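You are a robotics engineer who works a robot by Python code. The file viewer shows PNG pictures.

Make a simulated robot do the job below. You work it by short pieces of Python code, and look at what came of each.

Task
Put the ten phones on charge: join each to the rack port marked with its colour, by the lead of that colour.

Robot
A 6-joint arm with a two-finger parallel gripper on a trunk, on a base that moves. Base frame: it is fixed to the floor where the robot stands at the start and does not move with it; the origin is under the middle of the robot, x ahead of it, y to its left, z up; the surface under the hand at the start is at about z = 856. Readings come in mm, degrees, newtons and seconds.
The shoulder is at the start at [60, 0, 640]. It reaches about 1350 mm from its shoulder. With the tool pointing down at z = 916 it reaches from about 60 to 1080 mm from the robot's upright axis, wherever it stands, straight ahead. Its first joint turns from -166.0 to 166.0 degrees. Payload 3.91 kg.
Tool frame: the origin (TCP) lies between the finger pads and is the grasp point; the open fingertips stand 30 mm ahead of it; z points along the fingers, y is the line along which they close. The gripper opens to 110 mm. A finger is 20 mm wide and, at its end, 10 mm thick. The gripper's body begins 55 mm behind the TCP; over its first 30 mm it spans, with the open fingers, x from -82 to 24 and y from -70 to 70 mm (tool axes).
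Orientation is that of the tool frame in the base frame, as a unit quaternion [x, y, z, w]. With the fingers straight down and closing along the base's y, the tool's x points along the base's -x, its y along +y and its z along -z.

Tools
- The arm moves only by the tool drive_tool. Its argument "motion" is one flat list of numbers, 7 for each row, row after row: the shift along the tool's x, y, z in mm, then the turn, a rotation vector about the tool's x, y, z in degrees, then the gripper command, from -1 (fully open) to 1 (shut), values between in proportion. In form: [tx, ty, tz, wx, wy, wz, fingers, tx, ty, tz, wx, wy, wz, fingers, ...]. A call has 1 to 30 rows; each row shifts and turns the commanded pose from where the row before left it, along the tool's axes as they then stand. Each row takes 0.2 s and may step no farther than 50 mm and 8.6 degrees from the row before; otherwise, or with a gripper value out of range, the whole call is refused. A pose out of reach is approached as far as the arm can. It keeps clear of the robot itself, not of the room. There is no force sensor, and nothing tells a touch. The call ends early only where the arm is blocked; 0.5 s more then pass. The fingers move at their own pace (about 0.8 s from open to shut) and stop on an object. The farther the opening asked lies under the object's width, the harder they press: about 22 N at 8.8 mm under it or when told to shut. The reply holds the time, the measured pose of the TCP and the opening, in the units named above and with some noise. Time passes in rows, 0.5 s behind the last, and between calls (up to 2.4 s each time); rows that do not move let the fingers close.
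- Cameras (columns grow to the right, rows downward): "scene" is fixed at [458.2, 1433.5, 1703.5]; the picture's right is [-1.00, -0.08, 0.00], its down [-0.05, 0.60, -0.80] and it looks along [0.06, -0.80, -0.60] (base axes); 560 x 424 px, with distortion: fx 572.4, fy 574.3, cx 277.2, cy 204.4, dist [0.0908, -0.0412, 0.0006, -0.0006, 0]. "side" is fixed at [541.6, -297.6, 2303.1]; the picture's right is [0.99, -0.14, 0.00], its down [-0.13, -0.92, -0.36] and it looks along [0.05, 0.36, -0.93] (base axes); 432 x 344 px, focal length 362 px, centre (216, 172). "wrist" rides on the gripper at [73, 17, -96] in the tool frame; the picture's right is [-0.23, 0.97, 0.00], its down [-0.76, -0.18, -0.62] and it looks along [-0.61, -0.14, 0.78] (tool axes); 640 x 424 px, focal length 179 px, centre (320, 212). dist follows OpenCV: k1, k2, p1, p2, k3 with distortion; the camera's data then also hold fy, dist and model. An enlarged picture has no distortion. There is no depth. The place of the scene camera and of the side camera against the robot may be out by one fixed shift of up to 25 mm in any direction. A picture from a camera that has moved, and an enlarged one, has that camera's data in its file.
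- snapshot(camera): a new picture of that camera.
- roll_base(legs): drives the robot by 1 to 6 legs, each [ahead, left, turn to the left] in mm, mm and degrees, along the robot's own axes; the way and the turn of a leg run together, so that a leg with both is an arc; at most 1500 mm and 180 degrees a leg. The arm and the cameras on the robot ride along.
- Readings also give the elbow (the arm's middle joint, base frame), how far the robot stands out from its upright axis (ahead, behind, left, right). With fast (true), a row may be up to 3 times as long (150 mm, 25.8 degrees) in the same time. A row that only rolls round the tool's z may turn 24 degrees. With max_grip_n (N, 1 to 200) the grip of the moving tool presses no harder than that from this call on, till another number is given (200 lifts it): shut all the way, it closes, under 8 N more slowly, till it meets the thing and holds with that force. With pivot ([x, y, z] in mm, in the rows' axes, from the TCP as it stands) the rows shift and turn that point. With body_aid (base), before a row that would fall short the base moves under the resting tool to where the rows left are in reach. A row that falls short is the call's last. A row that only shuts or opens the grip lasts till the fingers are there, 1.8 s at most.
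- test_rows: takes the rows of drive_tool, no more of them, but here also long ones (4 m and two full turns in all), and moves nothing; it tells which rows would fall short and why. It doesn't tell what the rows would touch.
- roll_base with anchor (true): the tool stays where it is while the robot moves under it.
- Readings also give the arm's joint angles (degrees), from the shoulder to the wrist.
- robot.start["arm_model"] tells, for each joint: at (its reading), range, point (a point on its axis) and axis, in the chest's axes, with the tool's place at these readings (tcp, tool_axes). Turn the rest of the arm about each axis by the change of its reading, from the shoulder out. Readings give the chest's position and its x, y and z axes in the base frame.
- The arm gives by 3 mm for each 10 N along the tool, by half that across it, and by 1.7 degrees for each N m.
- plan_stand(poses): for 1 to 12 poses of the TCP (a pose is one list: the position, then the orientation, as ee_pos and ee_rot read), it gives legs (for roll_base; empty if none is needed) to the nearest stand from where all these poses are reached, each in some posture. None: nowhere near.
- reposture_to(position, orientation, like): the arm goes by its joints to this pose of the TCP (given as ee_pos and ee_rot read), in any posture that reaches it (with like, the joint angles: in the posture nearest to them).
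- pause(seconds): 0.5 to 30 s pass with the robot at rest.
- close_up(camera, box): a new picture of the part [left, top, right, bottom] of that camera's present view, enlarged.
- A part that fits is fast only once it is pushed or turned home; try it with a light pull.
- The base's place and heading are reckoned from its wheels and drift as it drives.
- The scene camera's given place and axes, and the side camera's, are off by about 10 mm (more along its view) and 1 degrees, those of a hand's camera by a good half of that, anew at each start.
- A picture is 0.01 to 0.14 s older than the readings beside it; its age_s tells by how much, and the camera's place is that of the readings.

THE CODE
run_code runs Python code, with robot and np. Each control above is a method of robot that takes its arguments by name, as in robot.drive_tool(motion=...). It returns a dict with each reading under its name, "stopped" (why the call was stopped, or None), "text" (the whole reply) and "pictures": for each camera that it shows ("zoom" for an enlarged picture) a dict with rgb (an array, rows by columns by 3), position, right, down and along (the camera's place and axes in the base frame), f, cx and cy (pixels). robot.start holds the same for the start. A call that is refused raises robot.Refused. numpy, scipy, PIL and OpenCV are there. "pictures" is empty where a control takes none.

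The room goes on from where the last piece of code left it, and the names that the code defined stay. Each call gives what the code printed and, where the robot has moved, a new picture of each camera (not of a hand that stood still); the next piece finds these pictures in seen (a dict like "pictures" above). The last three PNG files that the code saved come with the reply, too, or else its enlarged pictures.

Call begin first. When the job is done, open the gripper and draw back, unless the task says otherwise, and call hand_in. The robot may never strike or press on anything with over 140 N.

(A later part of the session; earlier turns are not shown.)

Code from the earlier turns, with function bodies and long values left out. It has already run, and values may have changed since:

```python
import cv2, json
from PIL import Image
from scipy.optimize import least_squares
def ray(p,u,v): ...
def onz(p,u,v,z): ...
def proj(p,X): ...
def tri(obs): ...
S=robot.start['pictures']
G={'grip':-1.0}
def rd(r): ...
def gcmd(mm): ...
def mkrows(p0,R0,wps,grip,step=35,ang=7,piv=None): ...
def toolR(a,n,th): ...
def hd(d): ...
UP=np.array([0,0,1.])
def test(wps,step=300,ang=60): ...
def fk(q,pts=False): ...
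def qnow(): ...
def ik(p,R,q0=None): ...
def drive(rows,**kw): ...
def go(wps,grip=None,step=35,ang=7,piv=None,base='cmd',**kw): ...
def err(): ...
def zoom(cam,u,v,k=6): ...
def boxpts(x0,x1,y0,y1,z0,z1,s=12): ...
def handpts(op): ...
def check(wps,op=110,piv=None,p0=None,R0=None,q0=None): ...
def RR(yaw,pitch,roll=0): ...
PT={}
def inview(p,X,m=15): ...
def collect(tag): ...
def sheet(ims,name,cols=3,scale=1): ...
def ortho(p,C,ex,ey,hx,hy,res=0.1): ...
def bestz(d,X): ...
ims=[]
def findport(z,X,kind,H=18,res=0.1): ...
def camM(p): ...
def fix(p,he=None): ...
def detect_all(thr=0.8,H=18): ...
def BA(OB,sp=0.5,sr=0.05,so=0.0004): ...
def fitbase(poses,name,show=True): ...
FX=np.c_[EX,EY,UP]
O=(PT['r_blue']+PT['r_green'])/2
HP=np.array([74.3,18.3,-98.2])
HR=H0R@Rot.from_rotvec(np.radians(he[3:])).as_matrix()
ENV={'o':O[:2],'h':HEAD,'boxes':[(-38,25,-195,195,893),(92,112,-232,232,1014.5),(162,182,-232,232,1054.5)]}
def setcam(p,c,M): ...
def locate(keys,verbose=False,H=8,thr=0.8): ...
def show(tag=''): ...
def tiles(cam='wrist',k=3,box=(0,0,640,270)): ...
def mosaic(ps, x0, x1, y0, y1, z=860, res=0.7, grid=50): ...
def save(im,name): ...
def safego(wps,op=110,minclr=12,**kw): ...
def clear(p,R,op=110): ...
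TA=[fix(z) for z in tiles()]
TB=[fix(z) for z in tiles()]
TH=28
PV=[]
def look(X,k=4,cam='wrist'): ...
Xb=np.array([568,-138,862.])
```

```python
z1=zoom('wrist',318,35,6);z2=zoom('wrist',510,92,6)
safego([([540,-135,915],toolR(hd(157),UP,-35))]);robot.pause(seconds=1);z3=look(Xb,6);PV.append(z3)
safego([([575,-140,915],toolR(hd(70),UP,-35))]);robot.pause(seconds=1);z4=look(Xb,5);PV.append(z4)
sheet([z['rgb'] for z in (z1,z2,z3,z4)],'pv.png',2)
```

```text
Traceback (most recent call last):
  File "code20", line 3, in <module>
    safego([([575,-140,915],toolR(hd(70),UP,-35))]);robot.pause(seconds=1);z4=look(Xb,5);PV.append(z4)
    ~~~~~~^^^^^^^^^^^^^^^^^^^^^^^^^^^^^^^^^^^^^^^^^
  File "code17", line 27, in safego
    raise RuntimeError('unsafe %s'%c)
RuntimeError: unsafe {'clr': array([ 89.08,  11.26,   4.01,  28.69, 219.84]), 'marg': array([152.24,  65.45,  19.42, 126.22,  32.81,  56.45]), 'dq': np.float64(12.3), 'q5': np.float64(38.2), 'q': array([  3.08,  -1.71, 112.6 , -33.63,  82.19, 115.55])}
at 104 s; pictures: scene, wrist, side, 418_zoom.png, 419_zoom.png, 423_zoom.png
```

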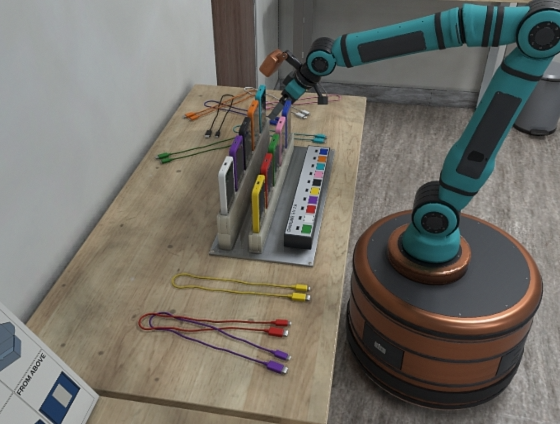

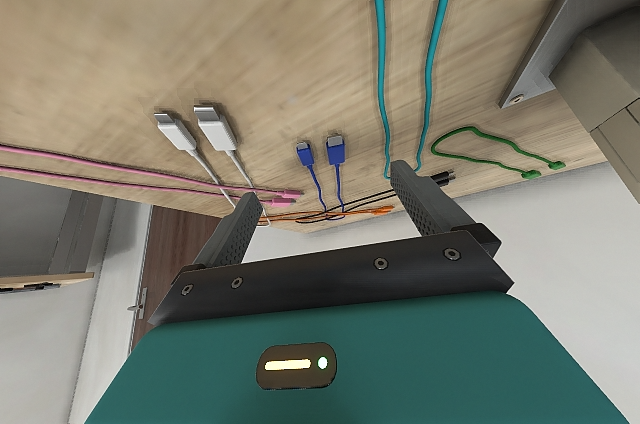

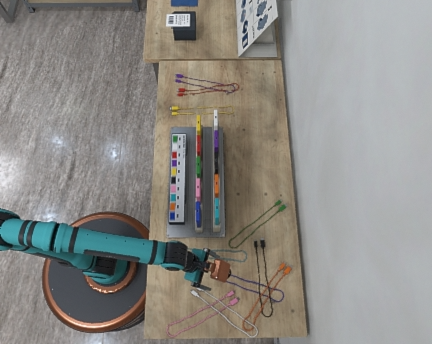

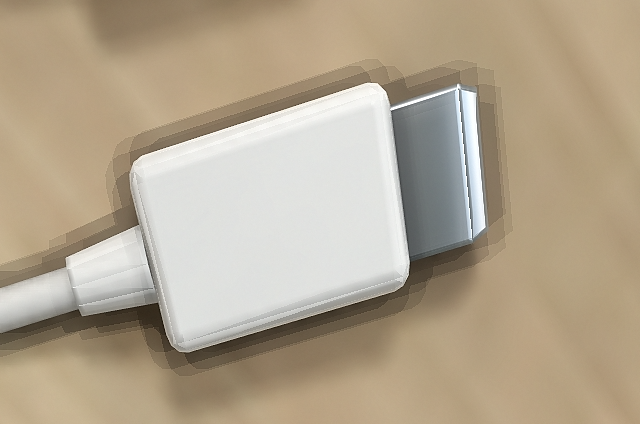

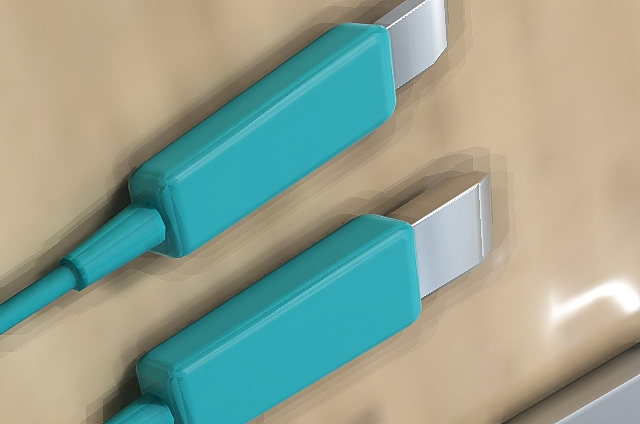

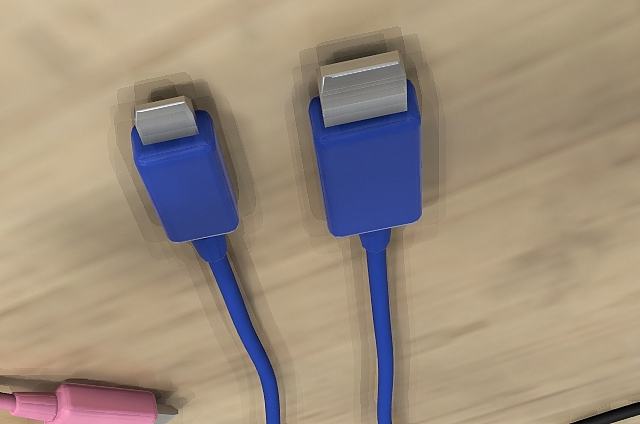

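```python
from scipy.spatial import ConvexHull
from scipy.ndimage import map_coordinates, gaussian_filter1d
DIM={'A':dict(L=28.,W=17.,T=8.5,r=1.4,l=8.,w=12.,t=4.8,c=0.7),'C':dict(L=24.,W=12.5,T=7.,r=1.4,l=6.,w=8.6,t=3.,c=0.7)}
_d=np.array([[np.cos(a)*np.cos(b),np.sin(a)*np.cos(b),np.sin(b)] for a in np.linspace(0,np.pi/2,5) for b in np.linspace(0,np.pi/2,5)])
_s=np.array([[i,j,k] for i in(-1,1) for j in(-1,1) for k in(-1,1)])
def bodypts(D):
    h=np.array([D['L'],D['W'],D['T']])/2-D['r']
    return (_s[:,None,:]*(h+D['r']*_d)[None]).reshape(-1,3)-[D['L']/2,0,0]
def tippts(D):
    return np.array([[a,j*(D['w']/2-c),k*(D['t']/2-c)] for a,c in((0,0),(D['l']-1.6,0),(D['l'],D['c'])) for j in(-1,1) for k in(-1,1)])
def conepts(D): return np.array([[-D['L']-a,r*np.cos(t),r*np.sin(t)] for a,r in((0,3.4),(10,2.6),(40,2.6)) for t in np.linspace(0,6.28,10)])
def hullpoly(uv): return uv[ConvexHull(uv).vertices].astype(np.float32)
def inside(poly,pts,m): return np.array([cv2.pointPolygonTest(poly,(float(a),float(b)),True)>-m for a,b in pts],bool)
def silh(cam,p,R,D,occ=(),sp=4,tip=False):
    B=bodypts(D);Tp=tippts(D);ub=proj(cam,B@R.T+p);ut=proj(cam,Tp@R.T+p);uc=proj(cam,conepts(D)@R.T+p)
    uv=ut if tip else ub
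    hv=ConvexHull(uv).vertices;cen=uv[hv].mean(0);out=[]
    seg=np.linalg.norm(uv[np.roll(hv,-1)]-uv[hv],axis=1);cum=np.r_[0,np.cumsum(seg)]
    for s in np.arange(sp/2,cum[-1],sp):
        k=np.searchsorted(cum,s)-1;i,j=hv[k],hv[(k+1)%len(hv)];t=(s-cum[k])/seg[k];e=(uv[j]-uv[i])/seg[k];n=np.array([e[1],-e[0]]);q=uv[i]*(1-t)+uv[j]*t
        if n@(q-cen)<0:n=-n
        out.append((i,j,t,*q,*n))
    out=np.array(out);q=out[:,3:5];h,w=cam['rgb'].shape[:2]
    ok=(q[:,0]>6)&(q[:,0]<w-6)&(q[:,1]>6)&(q[:,1]<h-6)
    for o in ([ub] if tip else [ut,uc])+list(occ): ok&=~inside(hullpoly(o),q,3)
    return out[ok]
def feat(cam):
    if '_f' not in cam:
        a=cam['rgb'].astype(np.float32)+12;s=a.sum(2,keepdims=True)
        cam['_f']=np.dstack([a/s*4,np.log(s)*0.45])
    return cam['_f']
def edges(cam,S_,k):
    F=feat(cam);t=np.arange(-k-3,k+3.01,.25)
    q=S_[:,None,3:5]+S_[:,None,5:7]*t[None,:,None]-.5;tg=np.c_[-S_[:,6],S_[:,5]][:,None,:]
    pr=sum(np.stack([map_coordinates(F[...,c],[(q+o*tg)[...,1],(q+o*tg)[...,0]],order=1,mode='nearest') for c in range(4)],-1) for o in(-1,0,1))/3
    g=np.linalg.norm(gaussian_filter1d(pr,3.5,axis=1,order=1),axis=2)*4
    gw=g*np.exp(-.5*(t/(k*.9))**2)*(abs(t)<=k)
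    i=gw.argmax(1);ar=np.arange(len(i))
    for _ in range(3): i=np.clip(i+(g[ar,np.minimum(i+1,len(t)-1)]>g[ar,i])-1*(g[ar,np.maximum(i-1,0)]>g[ar,i]),1,len(t)-2)
    a,b,c=g[ar,i-1],g[ar,i],g[ar,i+1];off=np.clip(.5*(a-c)/np.minimum(a-2*b+c,-1e-9),-1,1)
    return t[i]+.25*off,b
def mpts(S_,B): return B[S_[:,0].astype(int)]*(1-S_[:,2:3])+B[S_[:,1].astype(int)]*S_[:,2:3]
def flatR(h): return np.c_[hd(h),hd(h+90),UP]
def draw(cam,items,k=1):
    im=cv2.resize(cam['rgb'],None,fx=k,fy=k,interpolation=cv2.INTER_CUBIC) if k!=1 else cam['rgb'].copy()
    for p,R,D in items:
        for Pn,col in((bodypts(D),(0,255,0)),(tippts(D),(255,0,255))):
            cv2.polylines(im,[((hullpoly(proj(cam,Pn@R.T+p))*k-.5)*16).astype(np.int32)],True,col,1,cv2.LINE_AA,4)
    return im
fa=onz(PV[1],345,168,864);ra=onz(PV[1],354,249,864);fc=onz(PV[1],263,173,863);rc=onz(PV[1],273,240,863);print(fa,ra,fc,rc)
ang=lambda v:np.degrees(np.arctan2(v[1],v[0]))
x=np.r_[fa[:2],ang(fa-ra),fc[:2],ang(fc-rc),856,28,17,8.5,24,12.5,7,1.4,np.zeros(3*len(PV))]
def unpack(x):
    DA=dict(DIM['A'],L=x[7],W=x[8],T=x[9],r=x[13]);DC=dict(DIM['C'],L=x[10],W=x[11],T=x[12],r=x[13])
    items=[(np.r_[x[0:2],x[6]+x[9]/2],flatR(x[2]),DA),(np.r_[x[3:5],x[6]+x[12]/2],flatR(x[5]),DC)]
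    for c in PV: feat(c)
    return items,[dict(c,position=c['position']+x[14+3*i:17+3*i]) for i,c in enumerate(PV)]
for k in (14,10,6,4,3,3):
    items,cams=unpack(x);E=[]
    for i,c in enumerate(cams):
        for j,it in enumerate(items):
            S_=silh(c,*it);d,s=edges(c,S_,k);E.append((i,j,S_,S_[:,3:5]+S_[:,5:7]*d[:,None]))
    def f(x):
        items,cams=unpack(x);Bs=[bodypts(it[2]) for it in items]
        return np.concatenate([((proj(cams[i],mpts(S_,Bs[j])@items[j][1].T+items[j][0])-q)*S_[:,5:7]).sum(1) for i,j,S_,q in E]+[x[14:]/0.7*.6])
    s=least_squares(f,x,loss='soft_l1',f_scale=.4);x=s.x
print(x[:14],x[14:].reshape(-1,3),np.median(abs(s.fun)))
items,cams=unpack(x);sheet([draw(c,items,2)[170:680,330:950] if i<5 else cv2.resize(draw(c,items,1)[:,60:575],(620,510)) for i,c in enumerate(cams)],'pv.png',2)
```

```text
[ 560.85 -123.03  864.  ] [ 584.23 -135.33  864.  ] [ 546.93 -146.1   863.  ] [ 566.83 -156.3   863.  ]
[ 559.55 -123.51  153.83  545.53 -147.51  153.6   851.61   27.85   15.52    9.37   23.69   12.07    8.24    2.25] [[-0.13 -0.13 -1.57]
 [-0.34  0.18  0.73]
 [ 0.05 -0.73 -0.04]
 [ 0.79 -0.03  0.15]
 [ 0.83 -0.07 -0.62]
 [-4.19  2.74  0.44]] 0.15082863929810794
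at 104 s; pictures: pv.png
```

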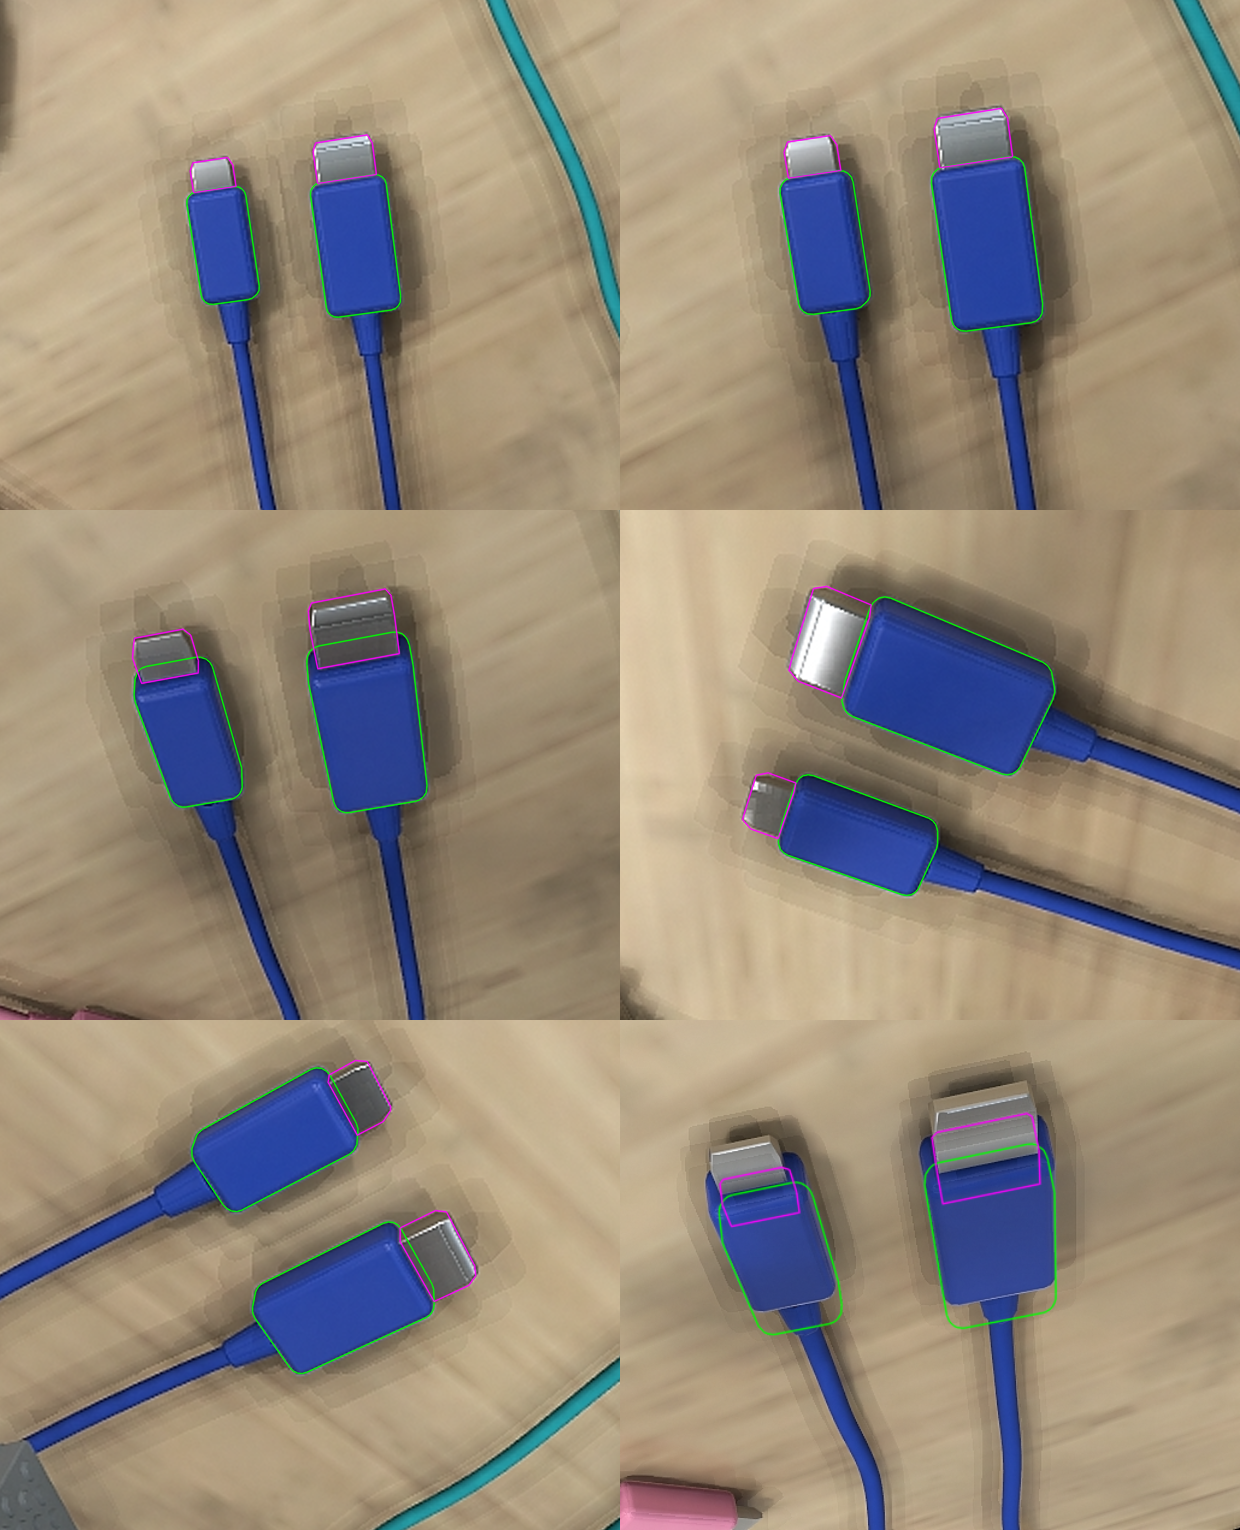

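```python
x[-3:]=0
x=np.r_[x,8,12,4.8,6,8.6,3]
def unpack(x):
    DA=dict(DIM['A'],L=x[7],W=x[8],T=x[9],r=x[13],l=x[-6],w=x[-5],t=x[-4]);DC=dict(DIM['C'],L=x[10],W=x[11],T=x[12],r=x[13],l=x[-3],w=x[-2],t=x[-1])
    items=[(np.r_[x[0:2],x[6]+x[9]/2],flatR(x[2]),DA),(np.r_[x[3:5],x[6]+x[12]/2],flatR(x[5]),DC)]
    return items,[dict(c,position=c['position']+x[14+3*i:17+3*i]) for i,c in enumerate(PV)]
for k in (10,8,6,4,3,3,2,2):
    items,cams=unpack(x);E=[]
    for i,c in enumerate(cams):
        for j,it in enumerate(items):
            for tp in ([False] if k>4 else [False,True]):
                S_=silh(c,*it,tip=tp,sp=3);d,s=edges(c,S_,k);E.append((i,j,tp,S_,S_[:,3:5]+S_[:,5:7]*d[:,None]))
    def f(x):
        items,cams=unpack(x);Bs=[(bodypts(it[2]),tippts(it[2])) for it in items]
        return np.concatenate([((proj(cams[i],mpts(S_,Bs[j][int(tp)])@items[j][1].T+items[j][0])-q)*S_[:,5:7]).sum(1) for i,j,tp,S_,q in E]+[x[14:-6]/0.7*.6,(x[-6:]-[8,12,4.8,6,8.6,3])*.3])
    s=least_squares(f,x,loss='soft_l1',f_scale=.4);x=s.x
print(x[:14],x[-6:],x[14:-6].reshape(-1,3),np.median(abs(s.fun)))
items,cams=unpack(x);save(draw(cams[5],items,2),'pv.png')
```

```text
[ 559.84 -123.74  153.76  545.4  -147.81  153.93  850.91   27.54   15.65    8.95   23.67   12.16    7.89    2.03] [ 8.54 11.84  3.91  6.21  7.8   2.85] [[-0.16 -0.13 -1.12]
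 [-0.4   0.19  0.95]
 [-1.07 -0.24 -0.  ]
 [ 0.85  0.2   0.11]
 [ 0.35 -0.47 -0.57]
 [ 0.21  0.42  0.32]] 0.15641278864812963
at 104 s; pictures: pv.png
```

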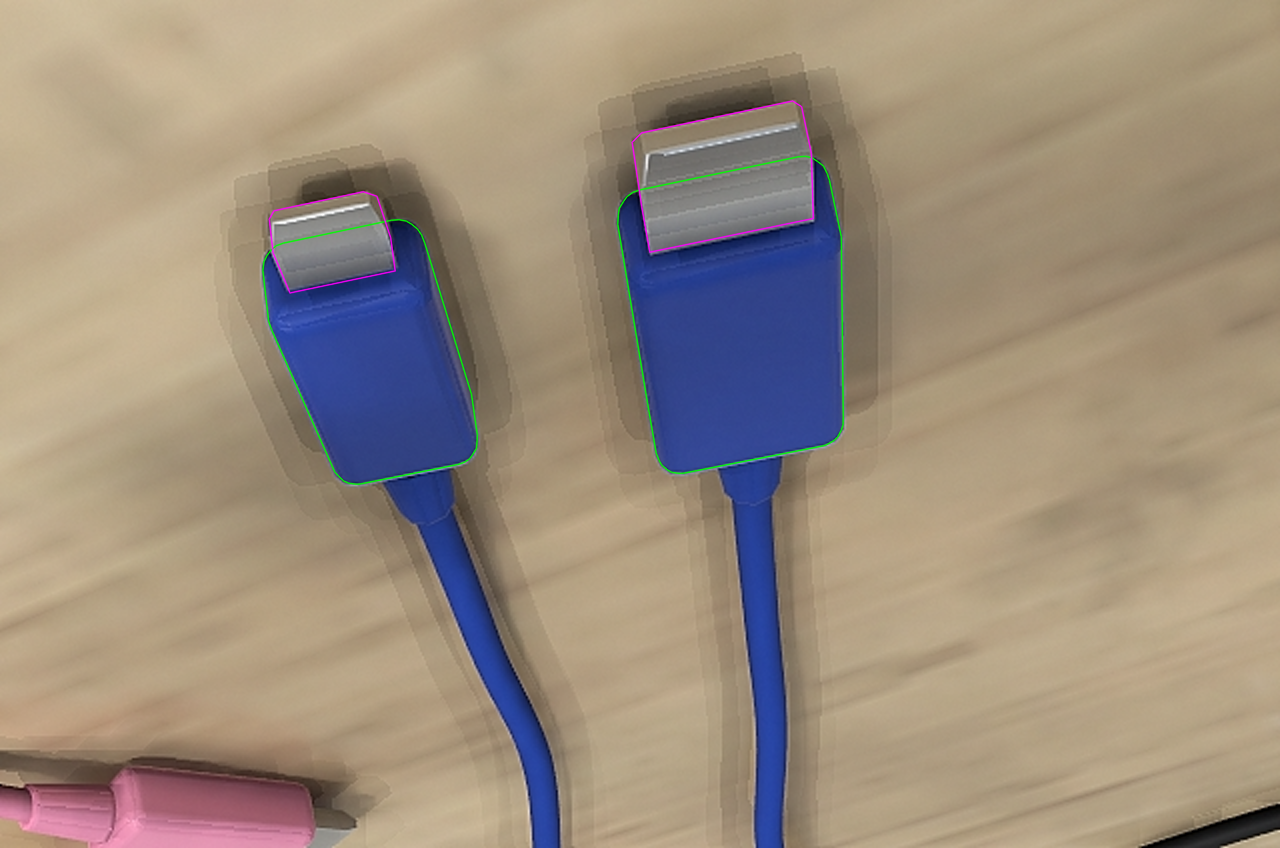

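```python
def tool2cam(p,R): return p+R@HP,R@HR
Xt=np.array([425,-45,856.]);PV2=[]
safego([([520,-120,980],toolR(hd(170),UP,0))])
kk=['r_blue','r_orange','r_teal','r_pink','r_black','r_yellow','r_purple','p_blue']
for p,R in [([430,-45,930],toolR(hd(175),UP,20)),([430,-50,930],toolR(hd(175),UP,-15)),([440,-55,925],toolR(hd(225),UP,0)),([430,0,965],toolR(hd(173),UP,-10)),([420,-60,940],toolR(hd(250),UP,-15))]:
    safego([(p,R)]);rd(robot.pause(seconds=1))
    pt,Rt=locate(kk,True,H=14);z=setcam(look(Xt,4),*tool2cam(pt,Rt));PV2.append(z);print(pt-G['cp'],pt-G['p'])
sheet([p['rgb'] for p in PV2],'pv.png',3,0.7)
safego([([470,-80,960],toolR(hd(173),UP,0))])
def toolcam(z): return setcam(z,HP.copy(),HR.copy())
FZ=[]
wt=toolcam(S['wrist'])
for op in (110,70,24):
    go([(G['cp'],G['cR'])],grip=gcmd(op));r=rd(robot.pause(seconds=1));o=r['opening']
    for s_ in(-1,1):
        u,v=proj(wt,[0,s_*(o/2+3),24])[0];FZ.append((o,s_,toolcam(zoom('wrist',u,v,6))))
ims=[]
for o,s_,z in FZ:
    im=z['rgb'].copy()
    for x_ in(-10,10):
        for y_ in (0,10):
            u,v=proj(z,[x_,s_*(o/2+y_),30])[0];cv2.drawMarker(im,(int(u),int(v)),(255,0,0),cv2.MARKER_CROSS,9,1)
    ims.append(im);print(o)
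sheet(ims,'fz.png',2)
```

```text
2 [-0.38  0.55  1.29  0.01 -0.   -0.01] 0.07347934779494691
[-3.98 -0.72  0.67] [-0.28  0.88  1.07]
2 [-0.61 -0.01  0.34 -0.02  0.    0.03] 0.24664784622957514
[-2.56 -0.07  2.44] [-1.06 -0.27  0.84]
Traceback (most recent call last):
  File "code23", line 6, in <module>
    safego([(p,R)]);rd(robot.pause(seconds=1))
    ~~~~~~^^^^^^^^^
  File "code17", line 27, in safego
    raise RuntimeError('unsafe %s'%c)
RuntimeError: unsafe {'clr': array([ 50.25,  -7.5 ,  26.92,  38.25, 338.3 ]), 'marg': array([154.8 ,  58.05,  19.39, 161.6 ,  38.61, 118.73]), 'dq': np.float64(6.0), 'q5': np.float64(65.0), 'q': array([  8.28, -19.93, 123.55,   0.  ,  76.39, -53.27])}
at 111 s; pictures: scene, wrist, side, 436_zoom.png, 437_zoom.png, 439_zoom.png
```

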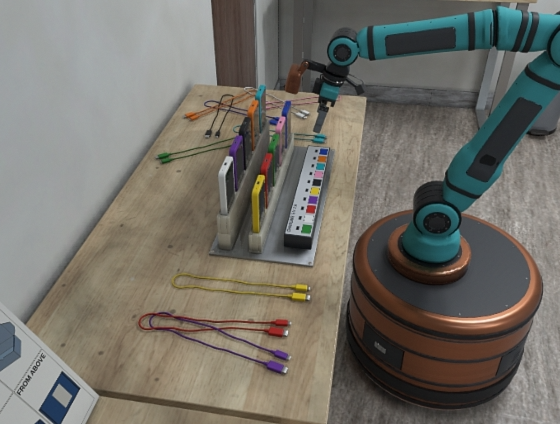

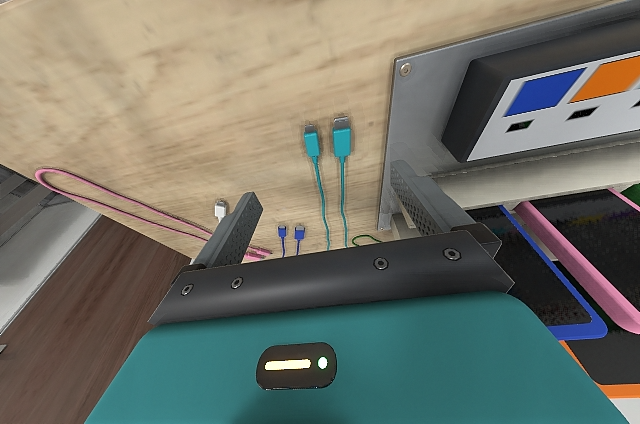

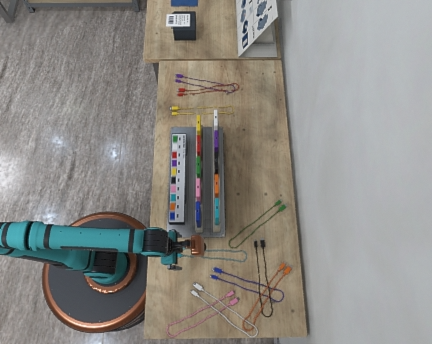

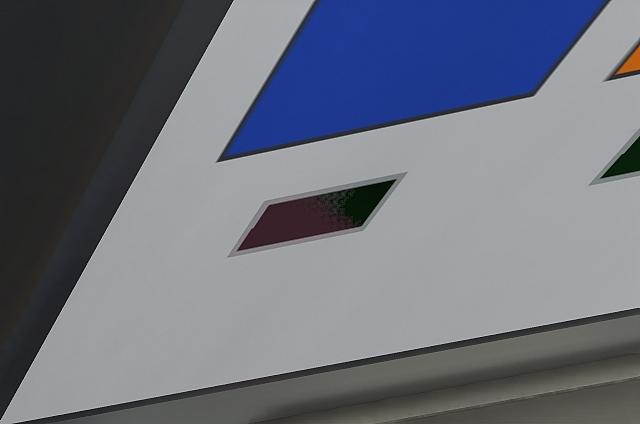

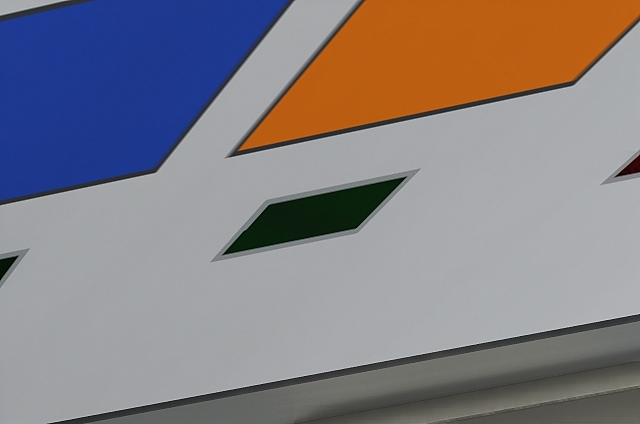

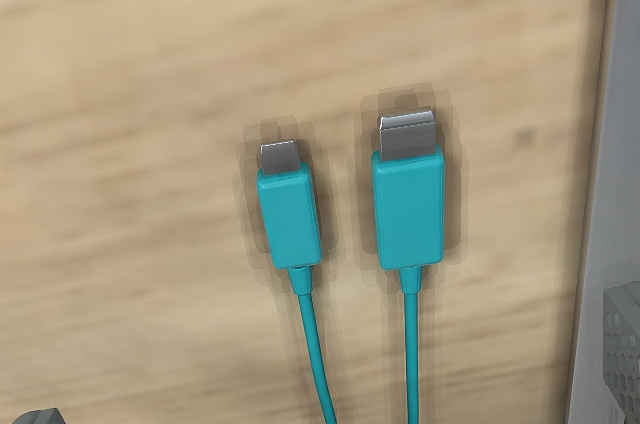

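```python
for p,R in [([410,-70,930],toolR(hd(215),UP,-8)),([420,20,985],toolR(hd(173),UP,-10)),([400,-70,945],toolR(hd(255),UP,-5)),([400,90,1000],toolR(hd(150),UP,-5))]:
    try: safego([(p,R)])
    except RuntimeError as e: print(e);continue
    rd(robot.pause(seconds=1))
    pt,Rt=locate(kk,True,H=14);z=setcam(look(Xt,5),*tool2cam(pt,Rt));PV2.append(z);print(pt-G['cp'],pt-G['p'])
sheet([p['rgb'] for p in PV2],'pv.png',3,0.7)
safego([([420,-80,1000],toolR(hd(173),UP,0))])
def toolcam(z): return setcam(z,HP.copy(),HR.copy())
FZ=[]
wt=toolcam(S['wrist'])
for op in (110,70,24):
    go([(G['cp'],G['cR'])],grip=gcmd(op));r=rd(robot.pause(seconds=1));o=r['opening']
    for s_ in(-1,1):
        u,v=proj(wt,[0,s_*(o/2+3),24])[0];FZ.append((o,s_,toolcam(zoom('wrist',u,v,6))))
ims=[]
for o,s_,z in FZ:
    im=z['rgb'].copy()
    for x_ in(-10,10):
        for y_ in (0,10):
            u,v=proj(z,[x_,s_*(o/2+y_),30])[0];cv2.drawMarker(im,(int(u),int(v)),(255,0,0),cv2.MARKER_CROSS,9,1)
    ims.append(im);print(o)
sheet(ims,'fz.png',2)
```

```text
unsafe {'clr': array([ 53.21,  11.9 ,  54.06,  41.89, 355.94]), 'marg': array([149.14,  57.46,  19.04, 157.62,  41.72, 120.59]), 'dq': np.float64(7.2), 'q5': np.float64(64.7), 'q': array([ 14.86, -24.85, 126.5 ,   6.38,  73.28, -51.41])}
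6 [-0.66  0.38  0.52 -0.    0.    0.06] 0.46529043131515735
[-2.49 -0.26  2.87] [ 0.01 -0.26  0.87]
Traceback (most recent call last):
  File "code24", line 5, in <module>
    pt,Rt=locate(kk,True,H=14);z=setcam(look(Xt,5),*tool2cam(pt,Rt));PV2.append(z);print(pt-G['cp'],pt-G['p'])
          ~~~~~~^^^^^^^^^^^^^^
  File "code15", line 25, in locate
    s=least_squares(f,np.zeros(6),loss='soft_l1',f_scale=2)
  File "code15", line 23, in f
    Y=(X-c-x[:3])@(Rot.from_rotvec(np.radians(x[3:])).as_matrix()@M)
       ~^~
ValueError: operands could not be broadcast together with shapes (0,) (3,)
at 117 s; pictures: scene, wrist, side, 446_zoom.png, 447_zoom.png, 449_zoom.png
```

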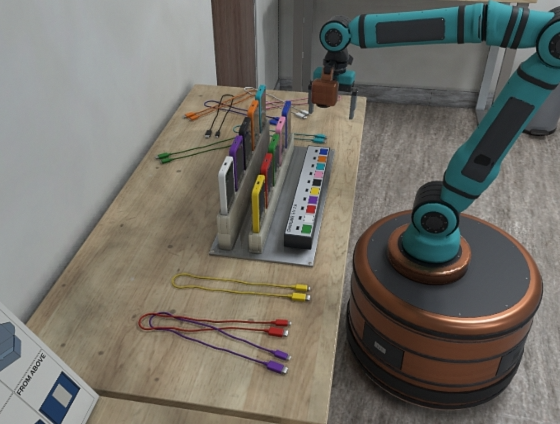

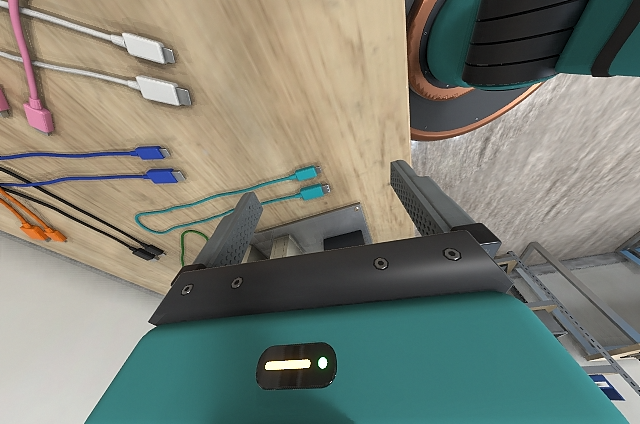

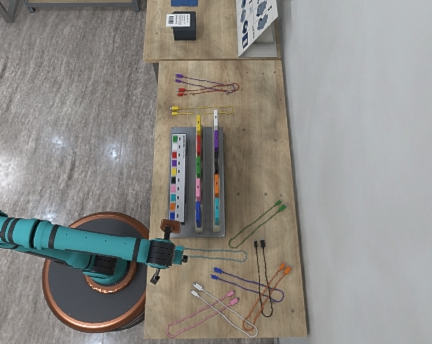

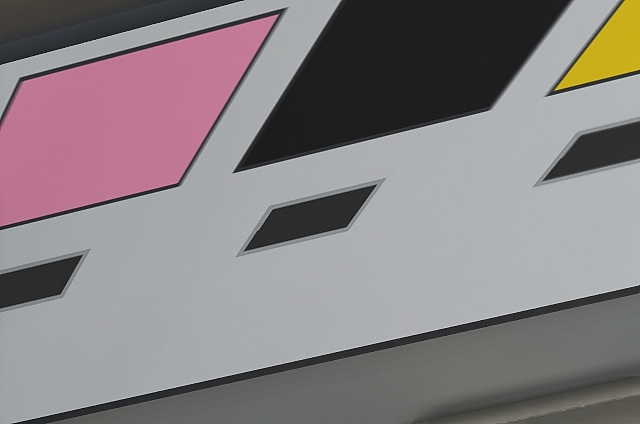

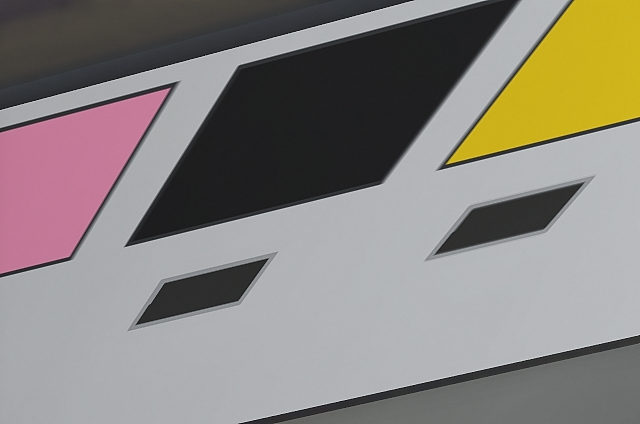

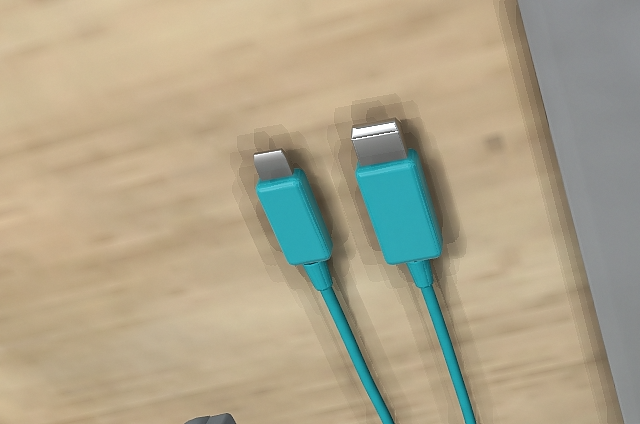

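```python
for p,R in [([420,-30,985],toolR(hd(173),UP,0)),([430,-20,965],toolR(hd(120),UP,-10)),([440,20,1010],toolR(hd(130),UP,10))]:
    try: safego([(p,R)])
    except RuntimeError as e: print(e);continue
    rd(robot.pause(seconds=1))
    pt,Rt=locate(kk,True,H=14);z=setcam(look(Xt,6),*tool2cam(pt,Rt));PV2.append(z);print(pt-G['cp'],pt-G['p'])
safego([([420,-80,1000],toolR(hd(173),UP,0))])
def toolcam(z): return setcam(z,HP.copy(),HR.copy())
FZ=[]
wt=toolcam(S['wrist'])
for op in (110,70,24):
    go([(G['cp'],G['cR'])],grip=gcmd(op));r=rd(robot.pause(seconds=1));o=r['opening']
    for s_ in(-1,1):
        u,v=proj(wt,[0,s_*(o/2+3),24])[0];FZ.append((o,s_,toolcam(zoom('wrist',u,v,6))))
ims=[]
for o,s_,z in FZ:
    im=z['rgb'].copy()
    for x_ in(-10,10):
        for y_ in (0,10):
            u,v=proj(z,[x_,s_*(o/2+y_),30])[0];cv2.drawMarker(im,(int(u),int(v)),(255,0,0),cv2.MARKER_CROSS,9,1)
    ims.append(im);print(o)
sheet(ims,'fz.png',2)
fa=onz(PV2[1],407,160,860);ra=onz(PV2[1],412,267,860);fc=onz(PV2[1],283,176,859);rc=onz(PV2[1],299,266,859)
PVb=PV;PV=PV2
for c in PV: feat(c)
x=np.r_[fa[:2],ang(fa-ra),fc[:2],ang(fc-rc),851.5,28,16,9,24,12.3,8,2,np.zeros(3*len(PV)),8.5,12,4,6.2,7.8,2.85]
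for k in (14,10,8,6,4,3,3,2,2):
    items,cams=unpack(x);E=[]
    for i,c in enumerate(cams):
        for j,it in enumerate(items):
            for tp in ([False] if k>4 else [False,True]):
                S_=silh(c,*it,tip=tp,sp=3);d,s=edges(c,S_,k);E.append((i,j,tp,S_,S_[:,3:5]+S_[:,5:7]*d[:,None]))
    def f(x):
        items,cams=unpack(x);Bs=[(bodypts(it[2]),tippts(it[2])) for it in items]
        return np.concatenate([((proj(cams[i],mpts(S_,Bs[j][int(tp)])@items[j][1].T+items[j][0])-q)*S_[:,5:7]).sum(1) for i,j,tp,S_,q in E]+[x[14:-6]/0.15*.6,(x[-6:]-[8,12,4.8,6,8.6,3])*.3])
    s=least_squares(f,x,loss='soft_l1',f_scale=.4);x=s.x
print(x[:14],x[-6:],x[14:-6].reshape(-1,3),np.median(abs(s.fun)))
items,cams=unpack(x);sheet([draw(c,items,1) for c in cams],'pv.png',3,0.8)
```

```text
4 [-0.89 -0.39  0.95  0.01  0.   -0.02] 0.39299443972407033
[-2.13 -0.06  1.13] [-1.33  0.44  0.13]
Traceback (most recent call last):
  File "code25", line 5, in <module>
    pt,Rt=locate(kk,True,H=14);z=setcam(look(Xt,6),*tool2cam(pt,Rt));PV2.append(z);print(pt-G['cp'],pt-G['p'])
          ~~~~~~^^^^^^^^^^^^^^
  File "code15", line 25, in locate
    s=least_squares(f,np.zeros(6),loss='soft_l1',f_scale=2)
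  File "code15", line 23, in f
    Y=(X-c-x[:3])@(Rot.from_rotvec(np.radians(x[3:])).as_matrix()@M)
       ~^~
ValueError: operands could not be broadcast together with shapes (0,) (3,)
at 124 s; pictures: scene, wrist, side, 458_zoom.png, 459_zoom.png, 461_zoom.png
```

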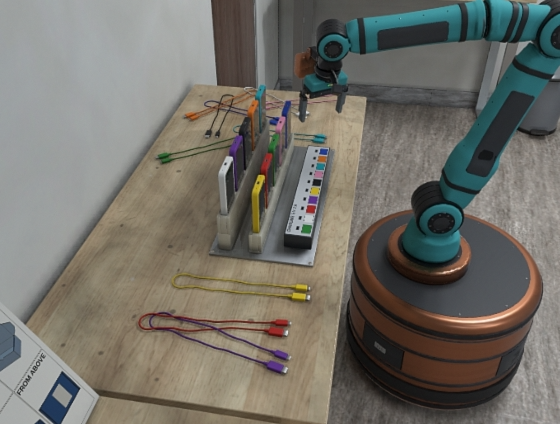

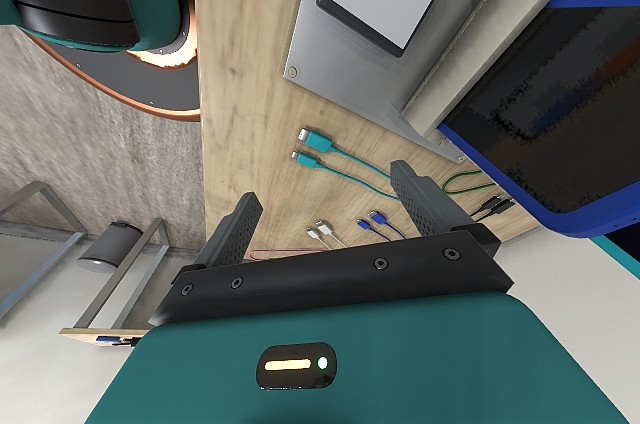

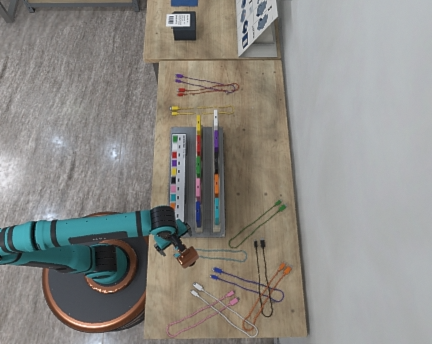

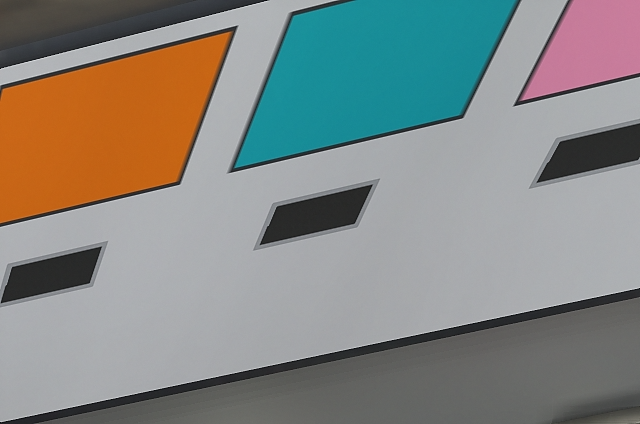

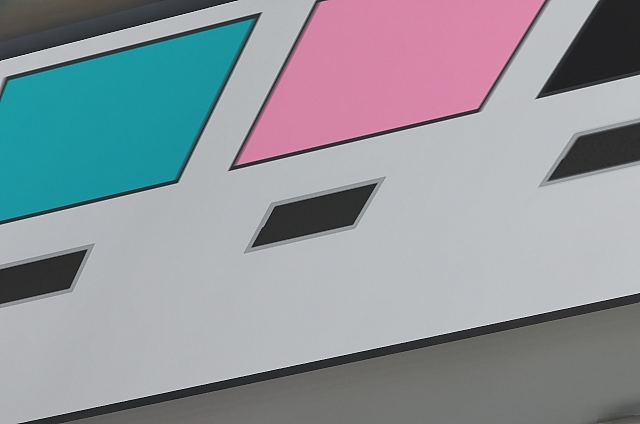

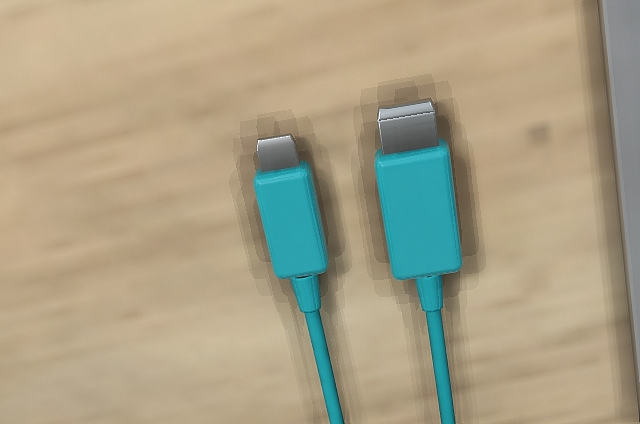

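```python
PV2.append(look(Xt,5))
safego([([420,-80,1000],toolR(hd(173),UP,0))])
def toolcam(z): return setcam(z,HP.copy(),HR.copy())
FZ=[]
wt=toolcam(S['wrist'])
for op in (110,70,24):
    go([(G['cp'],G['cR'])],grip=gcmd(op));r=rd(robot.pause(seconds=1));o=r['opening']
    for s_ in(-1,1):
        u,v=proj(wt,[0,s_*(o/2+3),24])[0];FZ.append((o,s_,toolcam(zoom('wrist',u,v,6))))
ims=[]
for o,s_,z in FZ:
    im=z['rgb'].copy()
    for x_ in(-10,10):
        for y_ in (0,10):
            u,v=proj(z,[x_,s_*(o/2+y_),30])[0];cv2.drawMarker(im,(int(u),int(v)),(255,0,0),cv2.MARKER_CROSS,9,1)
    ims.append(im);print(o)
sheet(ims,'fz.png',2)
fa=onz(PV2[1],407,160,860);ra=onz(PV2[1],412,267,860);fc=onz(PV2[1],283,176,859);rc=onz(PV2[1],299,266,859)
PVb=PV;PV=PV2
for c in PV: feat(c)
sg=np.repeat([.3,.3,.1,.15,1.],3)
x=np.r_[fa[:2],ang(fa-ra),fc[:2],ang(fc-rc),851.5,28,16,9,24,12.3,8,2,np.zeros(3*len(PV)),8.5,12,4,6.2,7.8,2.85]
for k in (14,10,8,6,4,3,3,2,2):
    items,cams=unpack(x);E=[]
    for i,c in enumerate(cams):
        for j,it in enumerate(items):
            for tp in ([False] if k>4 else [False,True]):
                S_=silh(c,*it,tip=tp,sp=3);d,s=edges(c,S_,k);E.append((i,j,tp,S_,S_[:,3:5]+S_[:,5:7]*d[:,None]))
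    def f(x):
        items,cams=unpack(x);Bs=[(bodypts(it[2]),tippts(it[2])) for it in items]
        return np.concatenate([((proj(cams[i],mpts(S_,Bs[j][int(tp)])@items[j][1].T+items[j][0])-q)*S_[:,5:7]).sum(1) for i,j,tp,S_,q in E]+[x[14:-6]/sg*.6,(x[-6:]-[8,12,4.8,6,8.6,3])*.3])
    s=least_squares(f,x,loss='soft_l1',f_scale=.4);x=s.x
print(x[:14],x[-6:],x[14:-6].reshape(-1,3),np.median(abs(s.fun)))
items,cams=unpack(x);sheet([draw(c,items,1) for c in cams],'pv.png',3,0.8)
```

```text
109.9
109.9
70.1
70.1
23.9
23.9
[418.55 -22.68 168.96 413.18 -50.2  169.11 850.23  27.7   15.8    9.04  23.76  12.29   7.93   1.98] [ 8.36 12.03  2.58  6.2   8.11  2.24] [[ 0.2   0.09 -0.44]
 [ 0.03 -0.03  0.13]
 [-0.02 -0.02  0.02]
 [-0.    0.03 -0.03]
 [ 1.06  0.59  0.58]] 0.1397451800576827
at 131 s; pictures: scene, wrist, side, fz.png, pv.png
```

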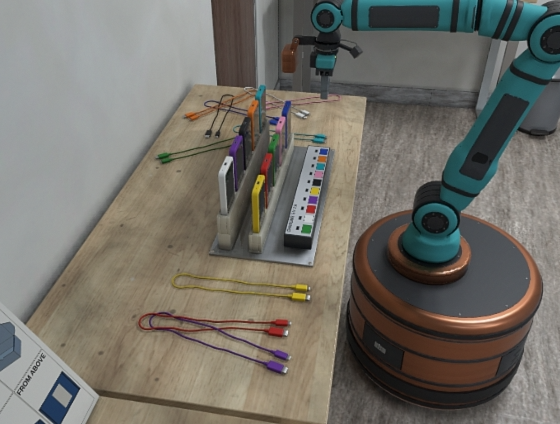

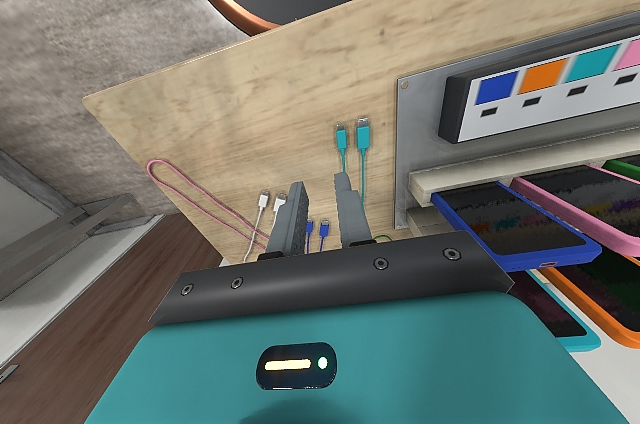

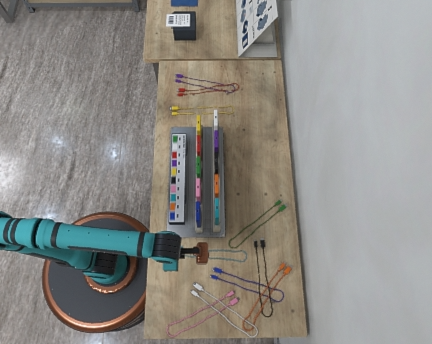

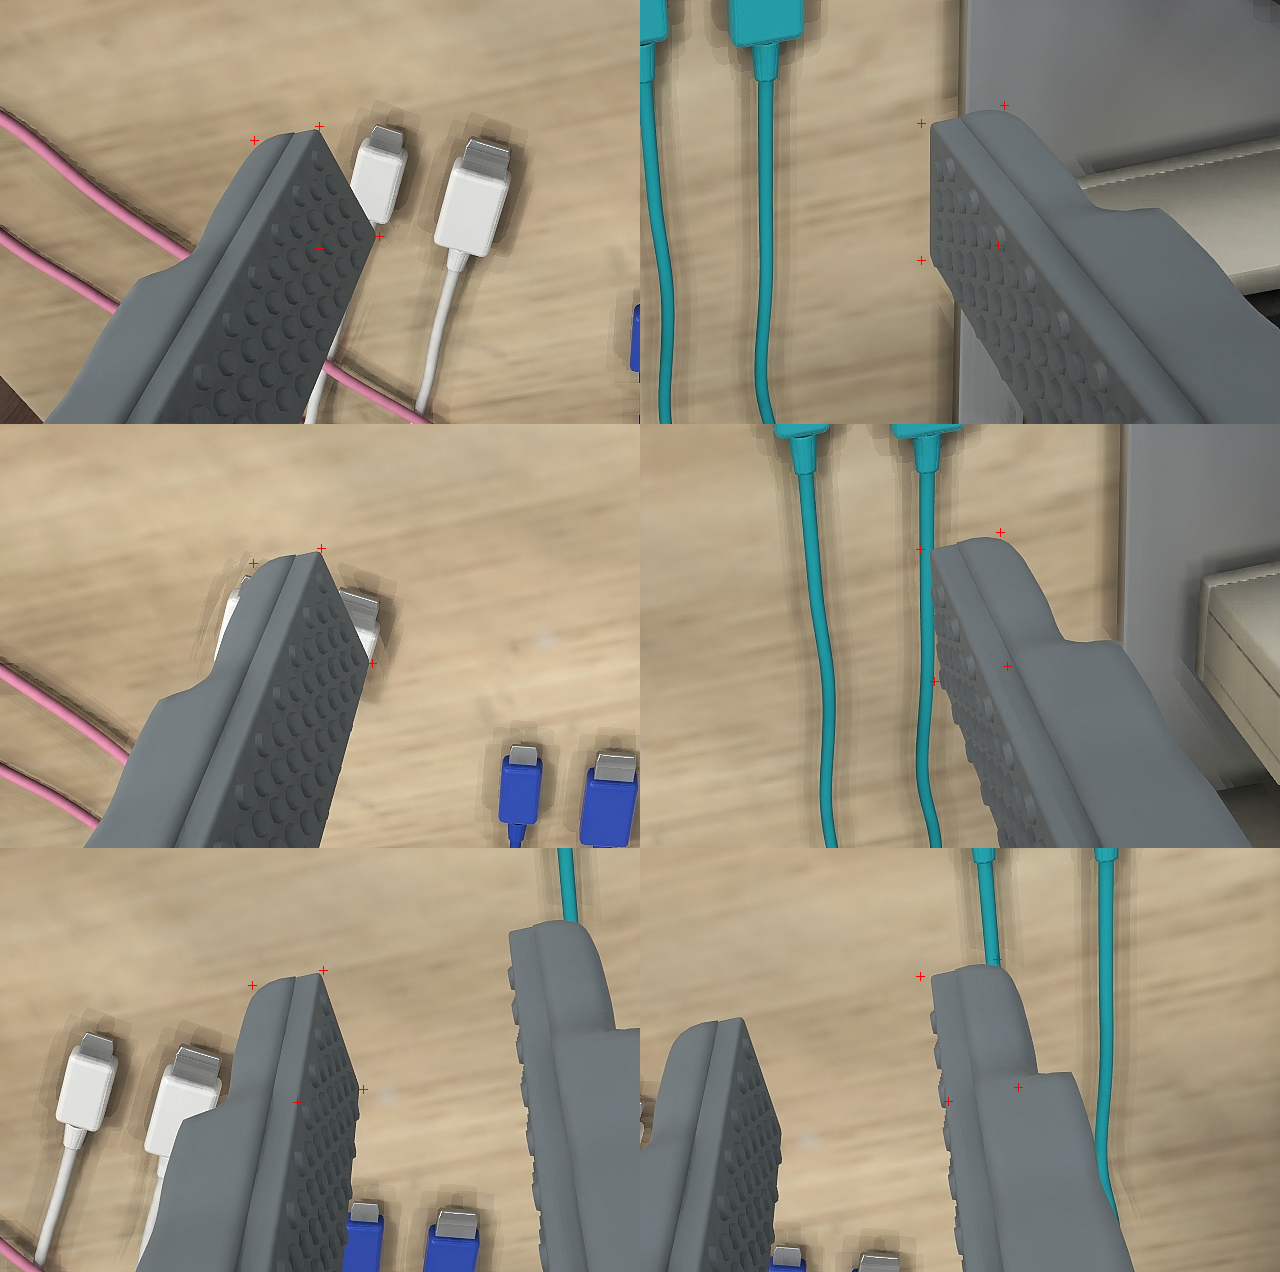

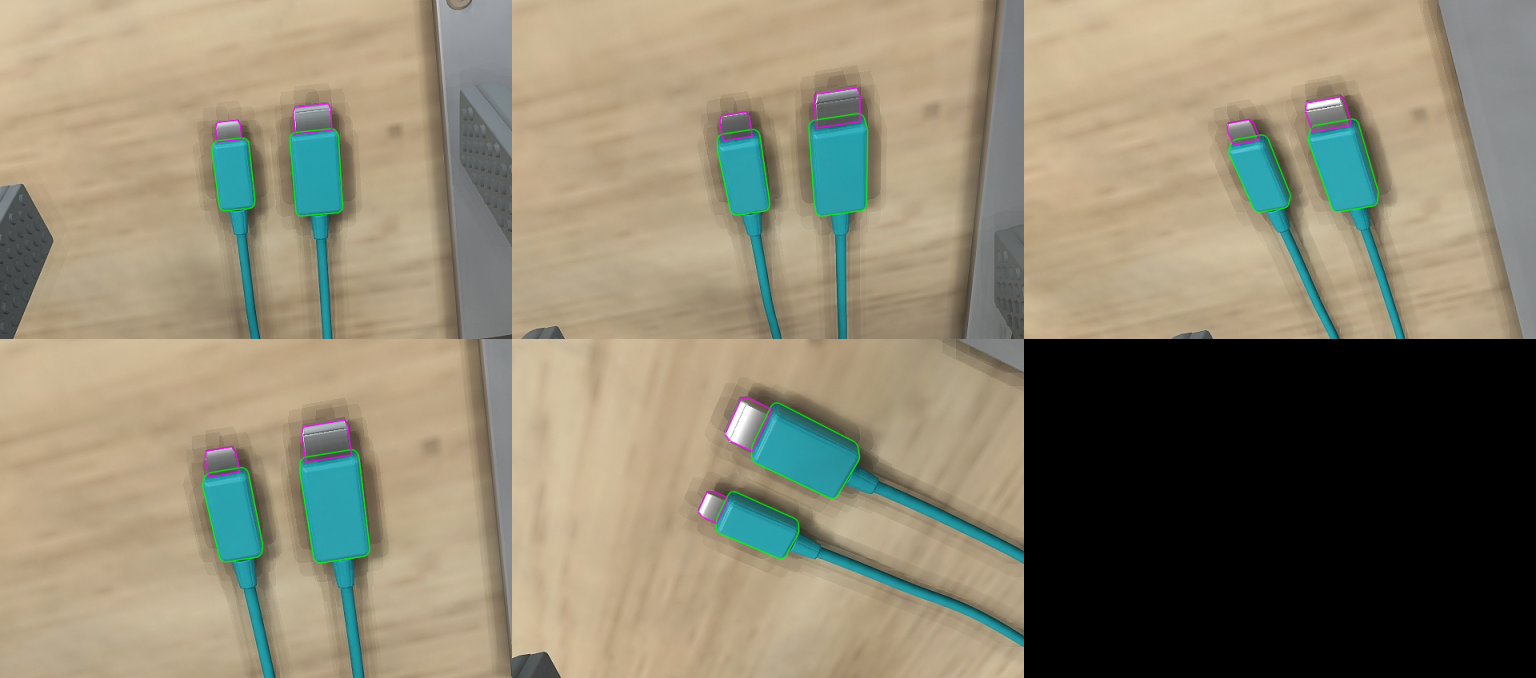

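```python
ZT=850.5;HP=np.array([74.3,17.85,-98.2])
DIM={'A':dict(L=28.,W=16.,T=9.,r=2.,l=8.4,w=12.,t=4.5,c=0.7),'C':dict(L=24.,W=12.5,T=8.,r=2.,l=6.2,w=8.3,t=2.6,c=0.7)}
CAL={'scene':np.zeros(6),'side':np.zeros(6)}
def fcam(name,p): return fix(p,CAL[name])
def pnp(name,obs,sig):
    def f(x):
        return np.r_[np.concatenate([(proj(fix(p,x),X)[0]-uv)/s for p,X,uv,s in obs]),x[:3]/20,x[3:]/1.5]
    s=least_squares(f,CAL[name],loss='soft_l1',f_scale=2);CAL[name]=s.x;print(name,len(obs),s.x,np.median(abs(s.fun[:-6])),abs(s.fun[:-6]).max())
pnp('scene',[(S['scene'],PT[k],np.array(uv),1) for k,uv in [('r_blue',(311.2,150.6)),('r_green',(294.6,227)),('p_blue',(287.7,104)),('p_yellow',(260.7,182.3)),('p_white',(228.4,163.5)),('p_red',(268,160)),('p_purple',(241.5,142.5))]],1)
zs0=dict(S['side'],f=779.1,cx=185.9,cy=-17.2)
pnp('side',[(zs0,PT[k],np.array(uv),1) for k,uv in [('r_blue',(104,77)),('r_orange',(104.5,58)),('r_teal',(105,38.5)),('r_pink',(105.3,20)),('p_blue',(147.5,67)),('p_pink',(147.5,15.5)),('p_teal',(188,67.5)),('p_orange',(187,15))]]+[(zs0,np.array(X),np.array(uv),1) for X,uv in [((418.5,-22.7,859),(98.5,146)),((559.8,-123.7,859),(182.5,191.5))]],1)
def lookf(name,X,k=6):
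    u,v=proj(fcam(name,S[name]),X)[0];return fcam(name,zoom(name,u,v,k))
safego([([520,-200,1050],toolR(hd(173),UP,0))],grip=-1)
for name in ('scene','side'):
    raw=[]
    for k in ['r_orange','r_black','r_white','p_blue','p_green','p_yellow','p_black','p_white','p_teal']:
        u,v=proj(fcam(name,S[name]),PT[k])[0];raw.append(zoom(name,u,v,6))
    for it in range(2):
        obs=[]
        for z in raw:
            zf=fcam(name,z)
            for k,X in PT.items():
                a,b=proj(zf,X)[0]
                if 30<a<z['rgb'].shape[1]-30 and 30<b<z['rgb'].shape[0]-30:
                    Y,s=findport(zf,X,k[0],14)
                    if s>0.75: obs.append((z,X,proj(zf,Y)[0],0.3))
        pnp(name,obs,1)
sc=lookf('scene',PT['r_purple']);sd=lookf('side',(418,-30,855))
it=[(np.array([418.55,-22.68,855]),flatR(169),DIM['A']),(np.array([413.2,-50.2,854.5]),flatR(169.1),DIM['C'])]
save(draw(sd,it,2),'a.png');save(draw(lookf('scene',(418,-30,855)),it,2),'b.png')
```

```text
scene 7 [-40.88 -19.61 -50.8   -0.84   2.16  -1.52] 0.4946228951835252 3.059284877325979
side 10 [ -6.32 -45.98  -4.62  -1.    -0.09  -1.45] 0.4211768684462953 4.552994914646192
scene 49 [ -2.96  10.53 -16.22   0.58   0.51   0.6 ] 0.23813258418708 1.5943260714724754
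scene 48 [ -2.94  10.5  -16.23   0.58   0.51   0.59] 0.2303919263054392 1.1100123939852817
side 52 [ -5.7  -12.36   4.79   0.16  -0.07  -0.96] 0.12891936519343025 0.7748951355633457
side 53 [ -5.73 -12.41   4.78   0.16  -0.07  -0.96] 0.13249776294676016 0.8294856032656147
at 132 s; pictures: scene, wrist, side, a.png, b.png
```

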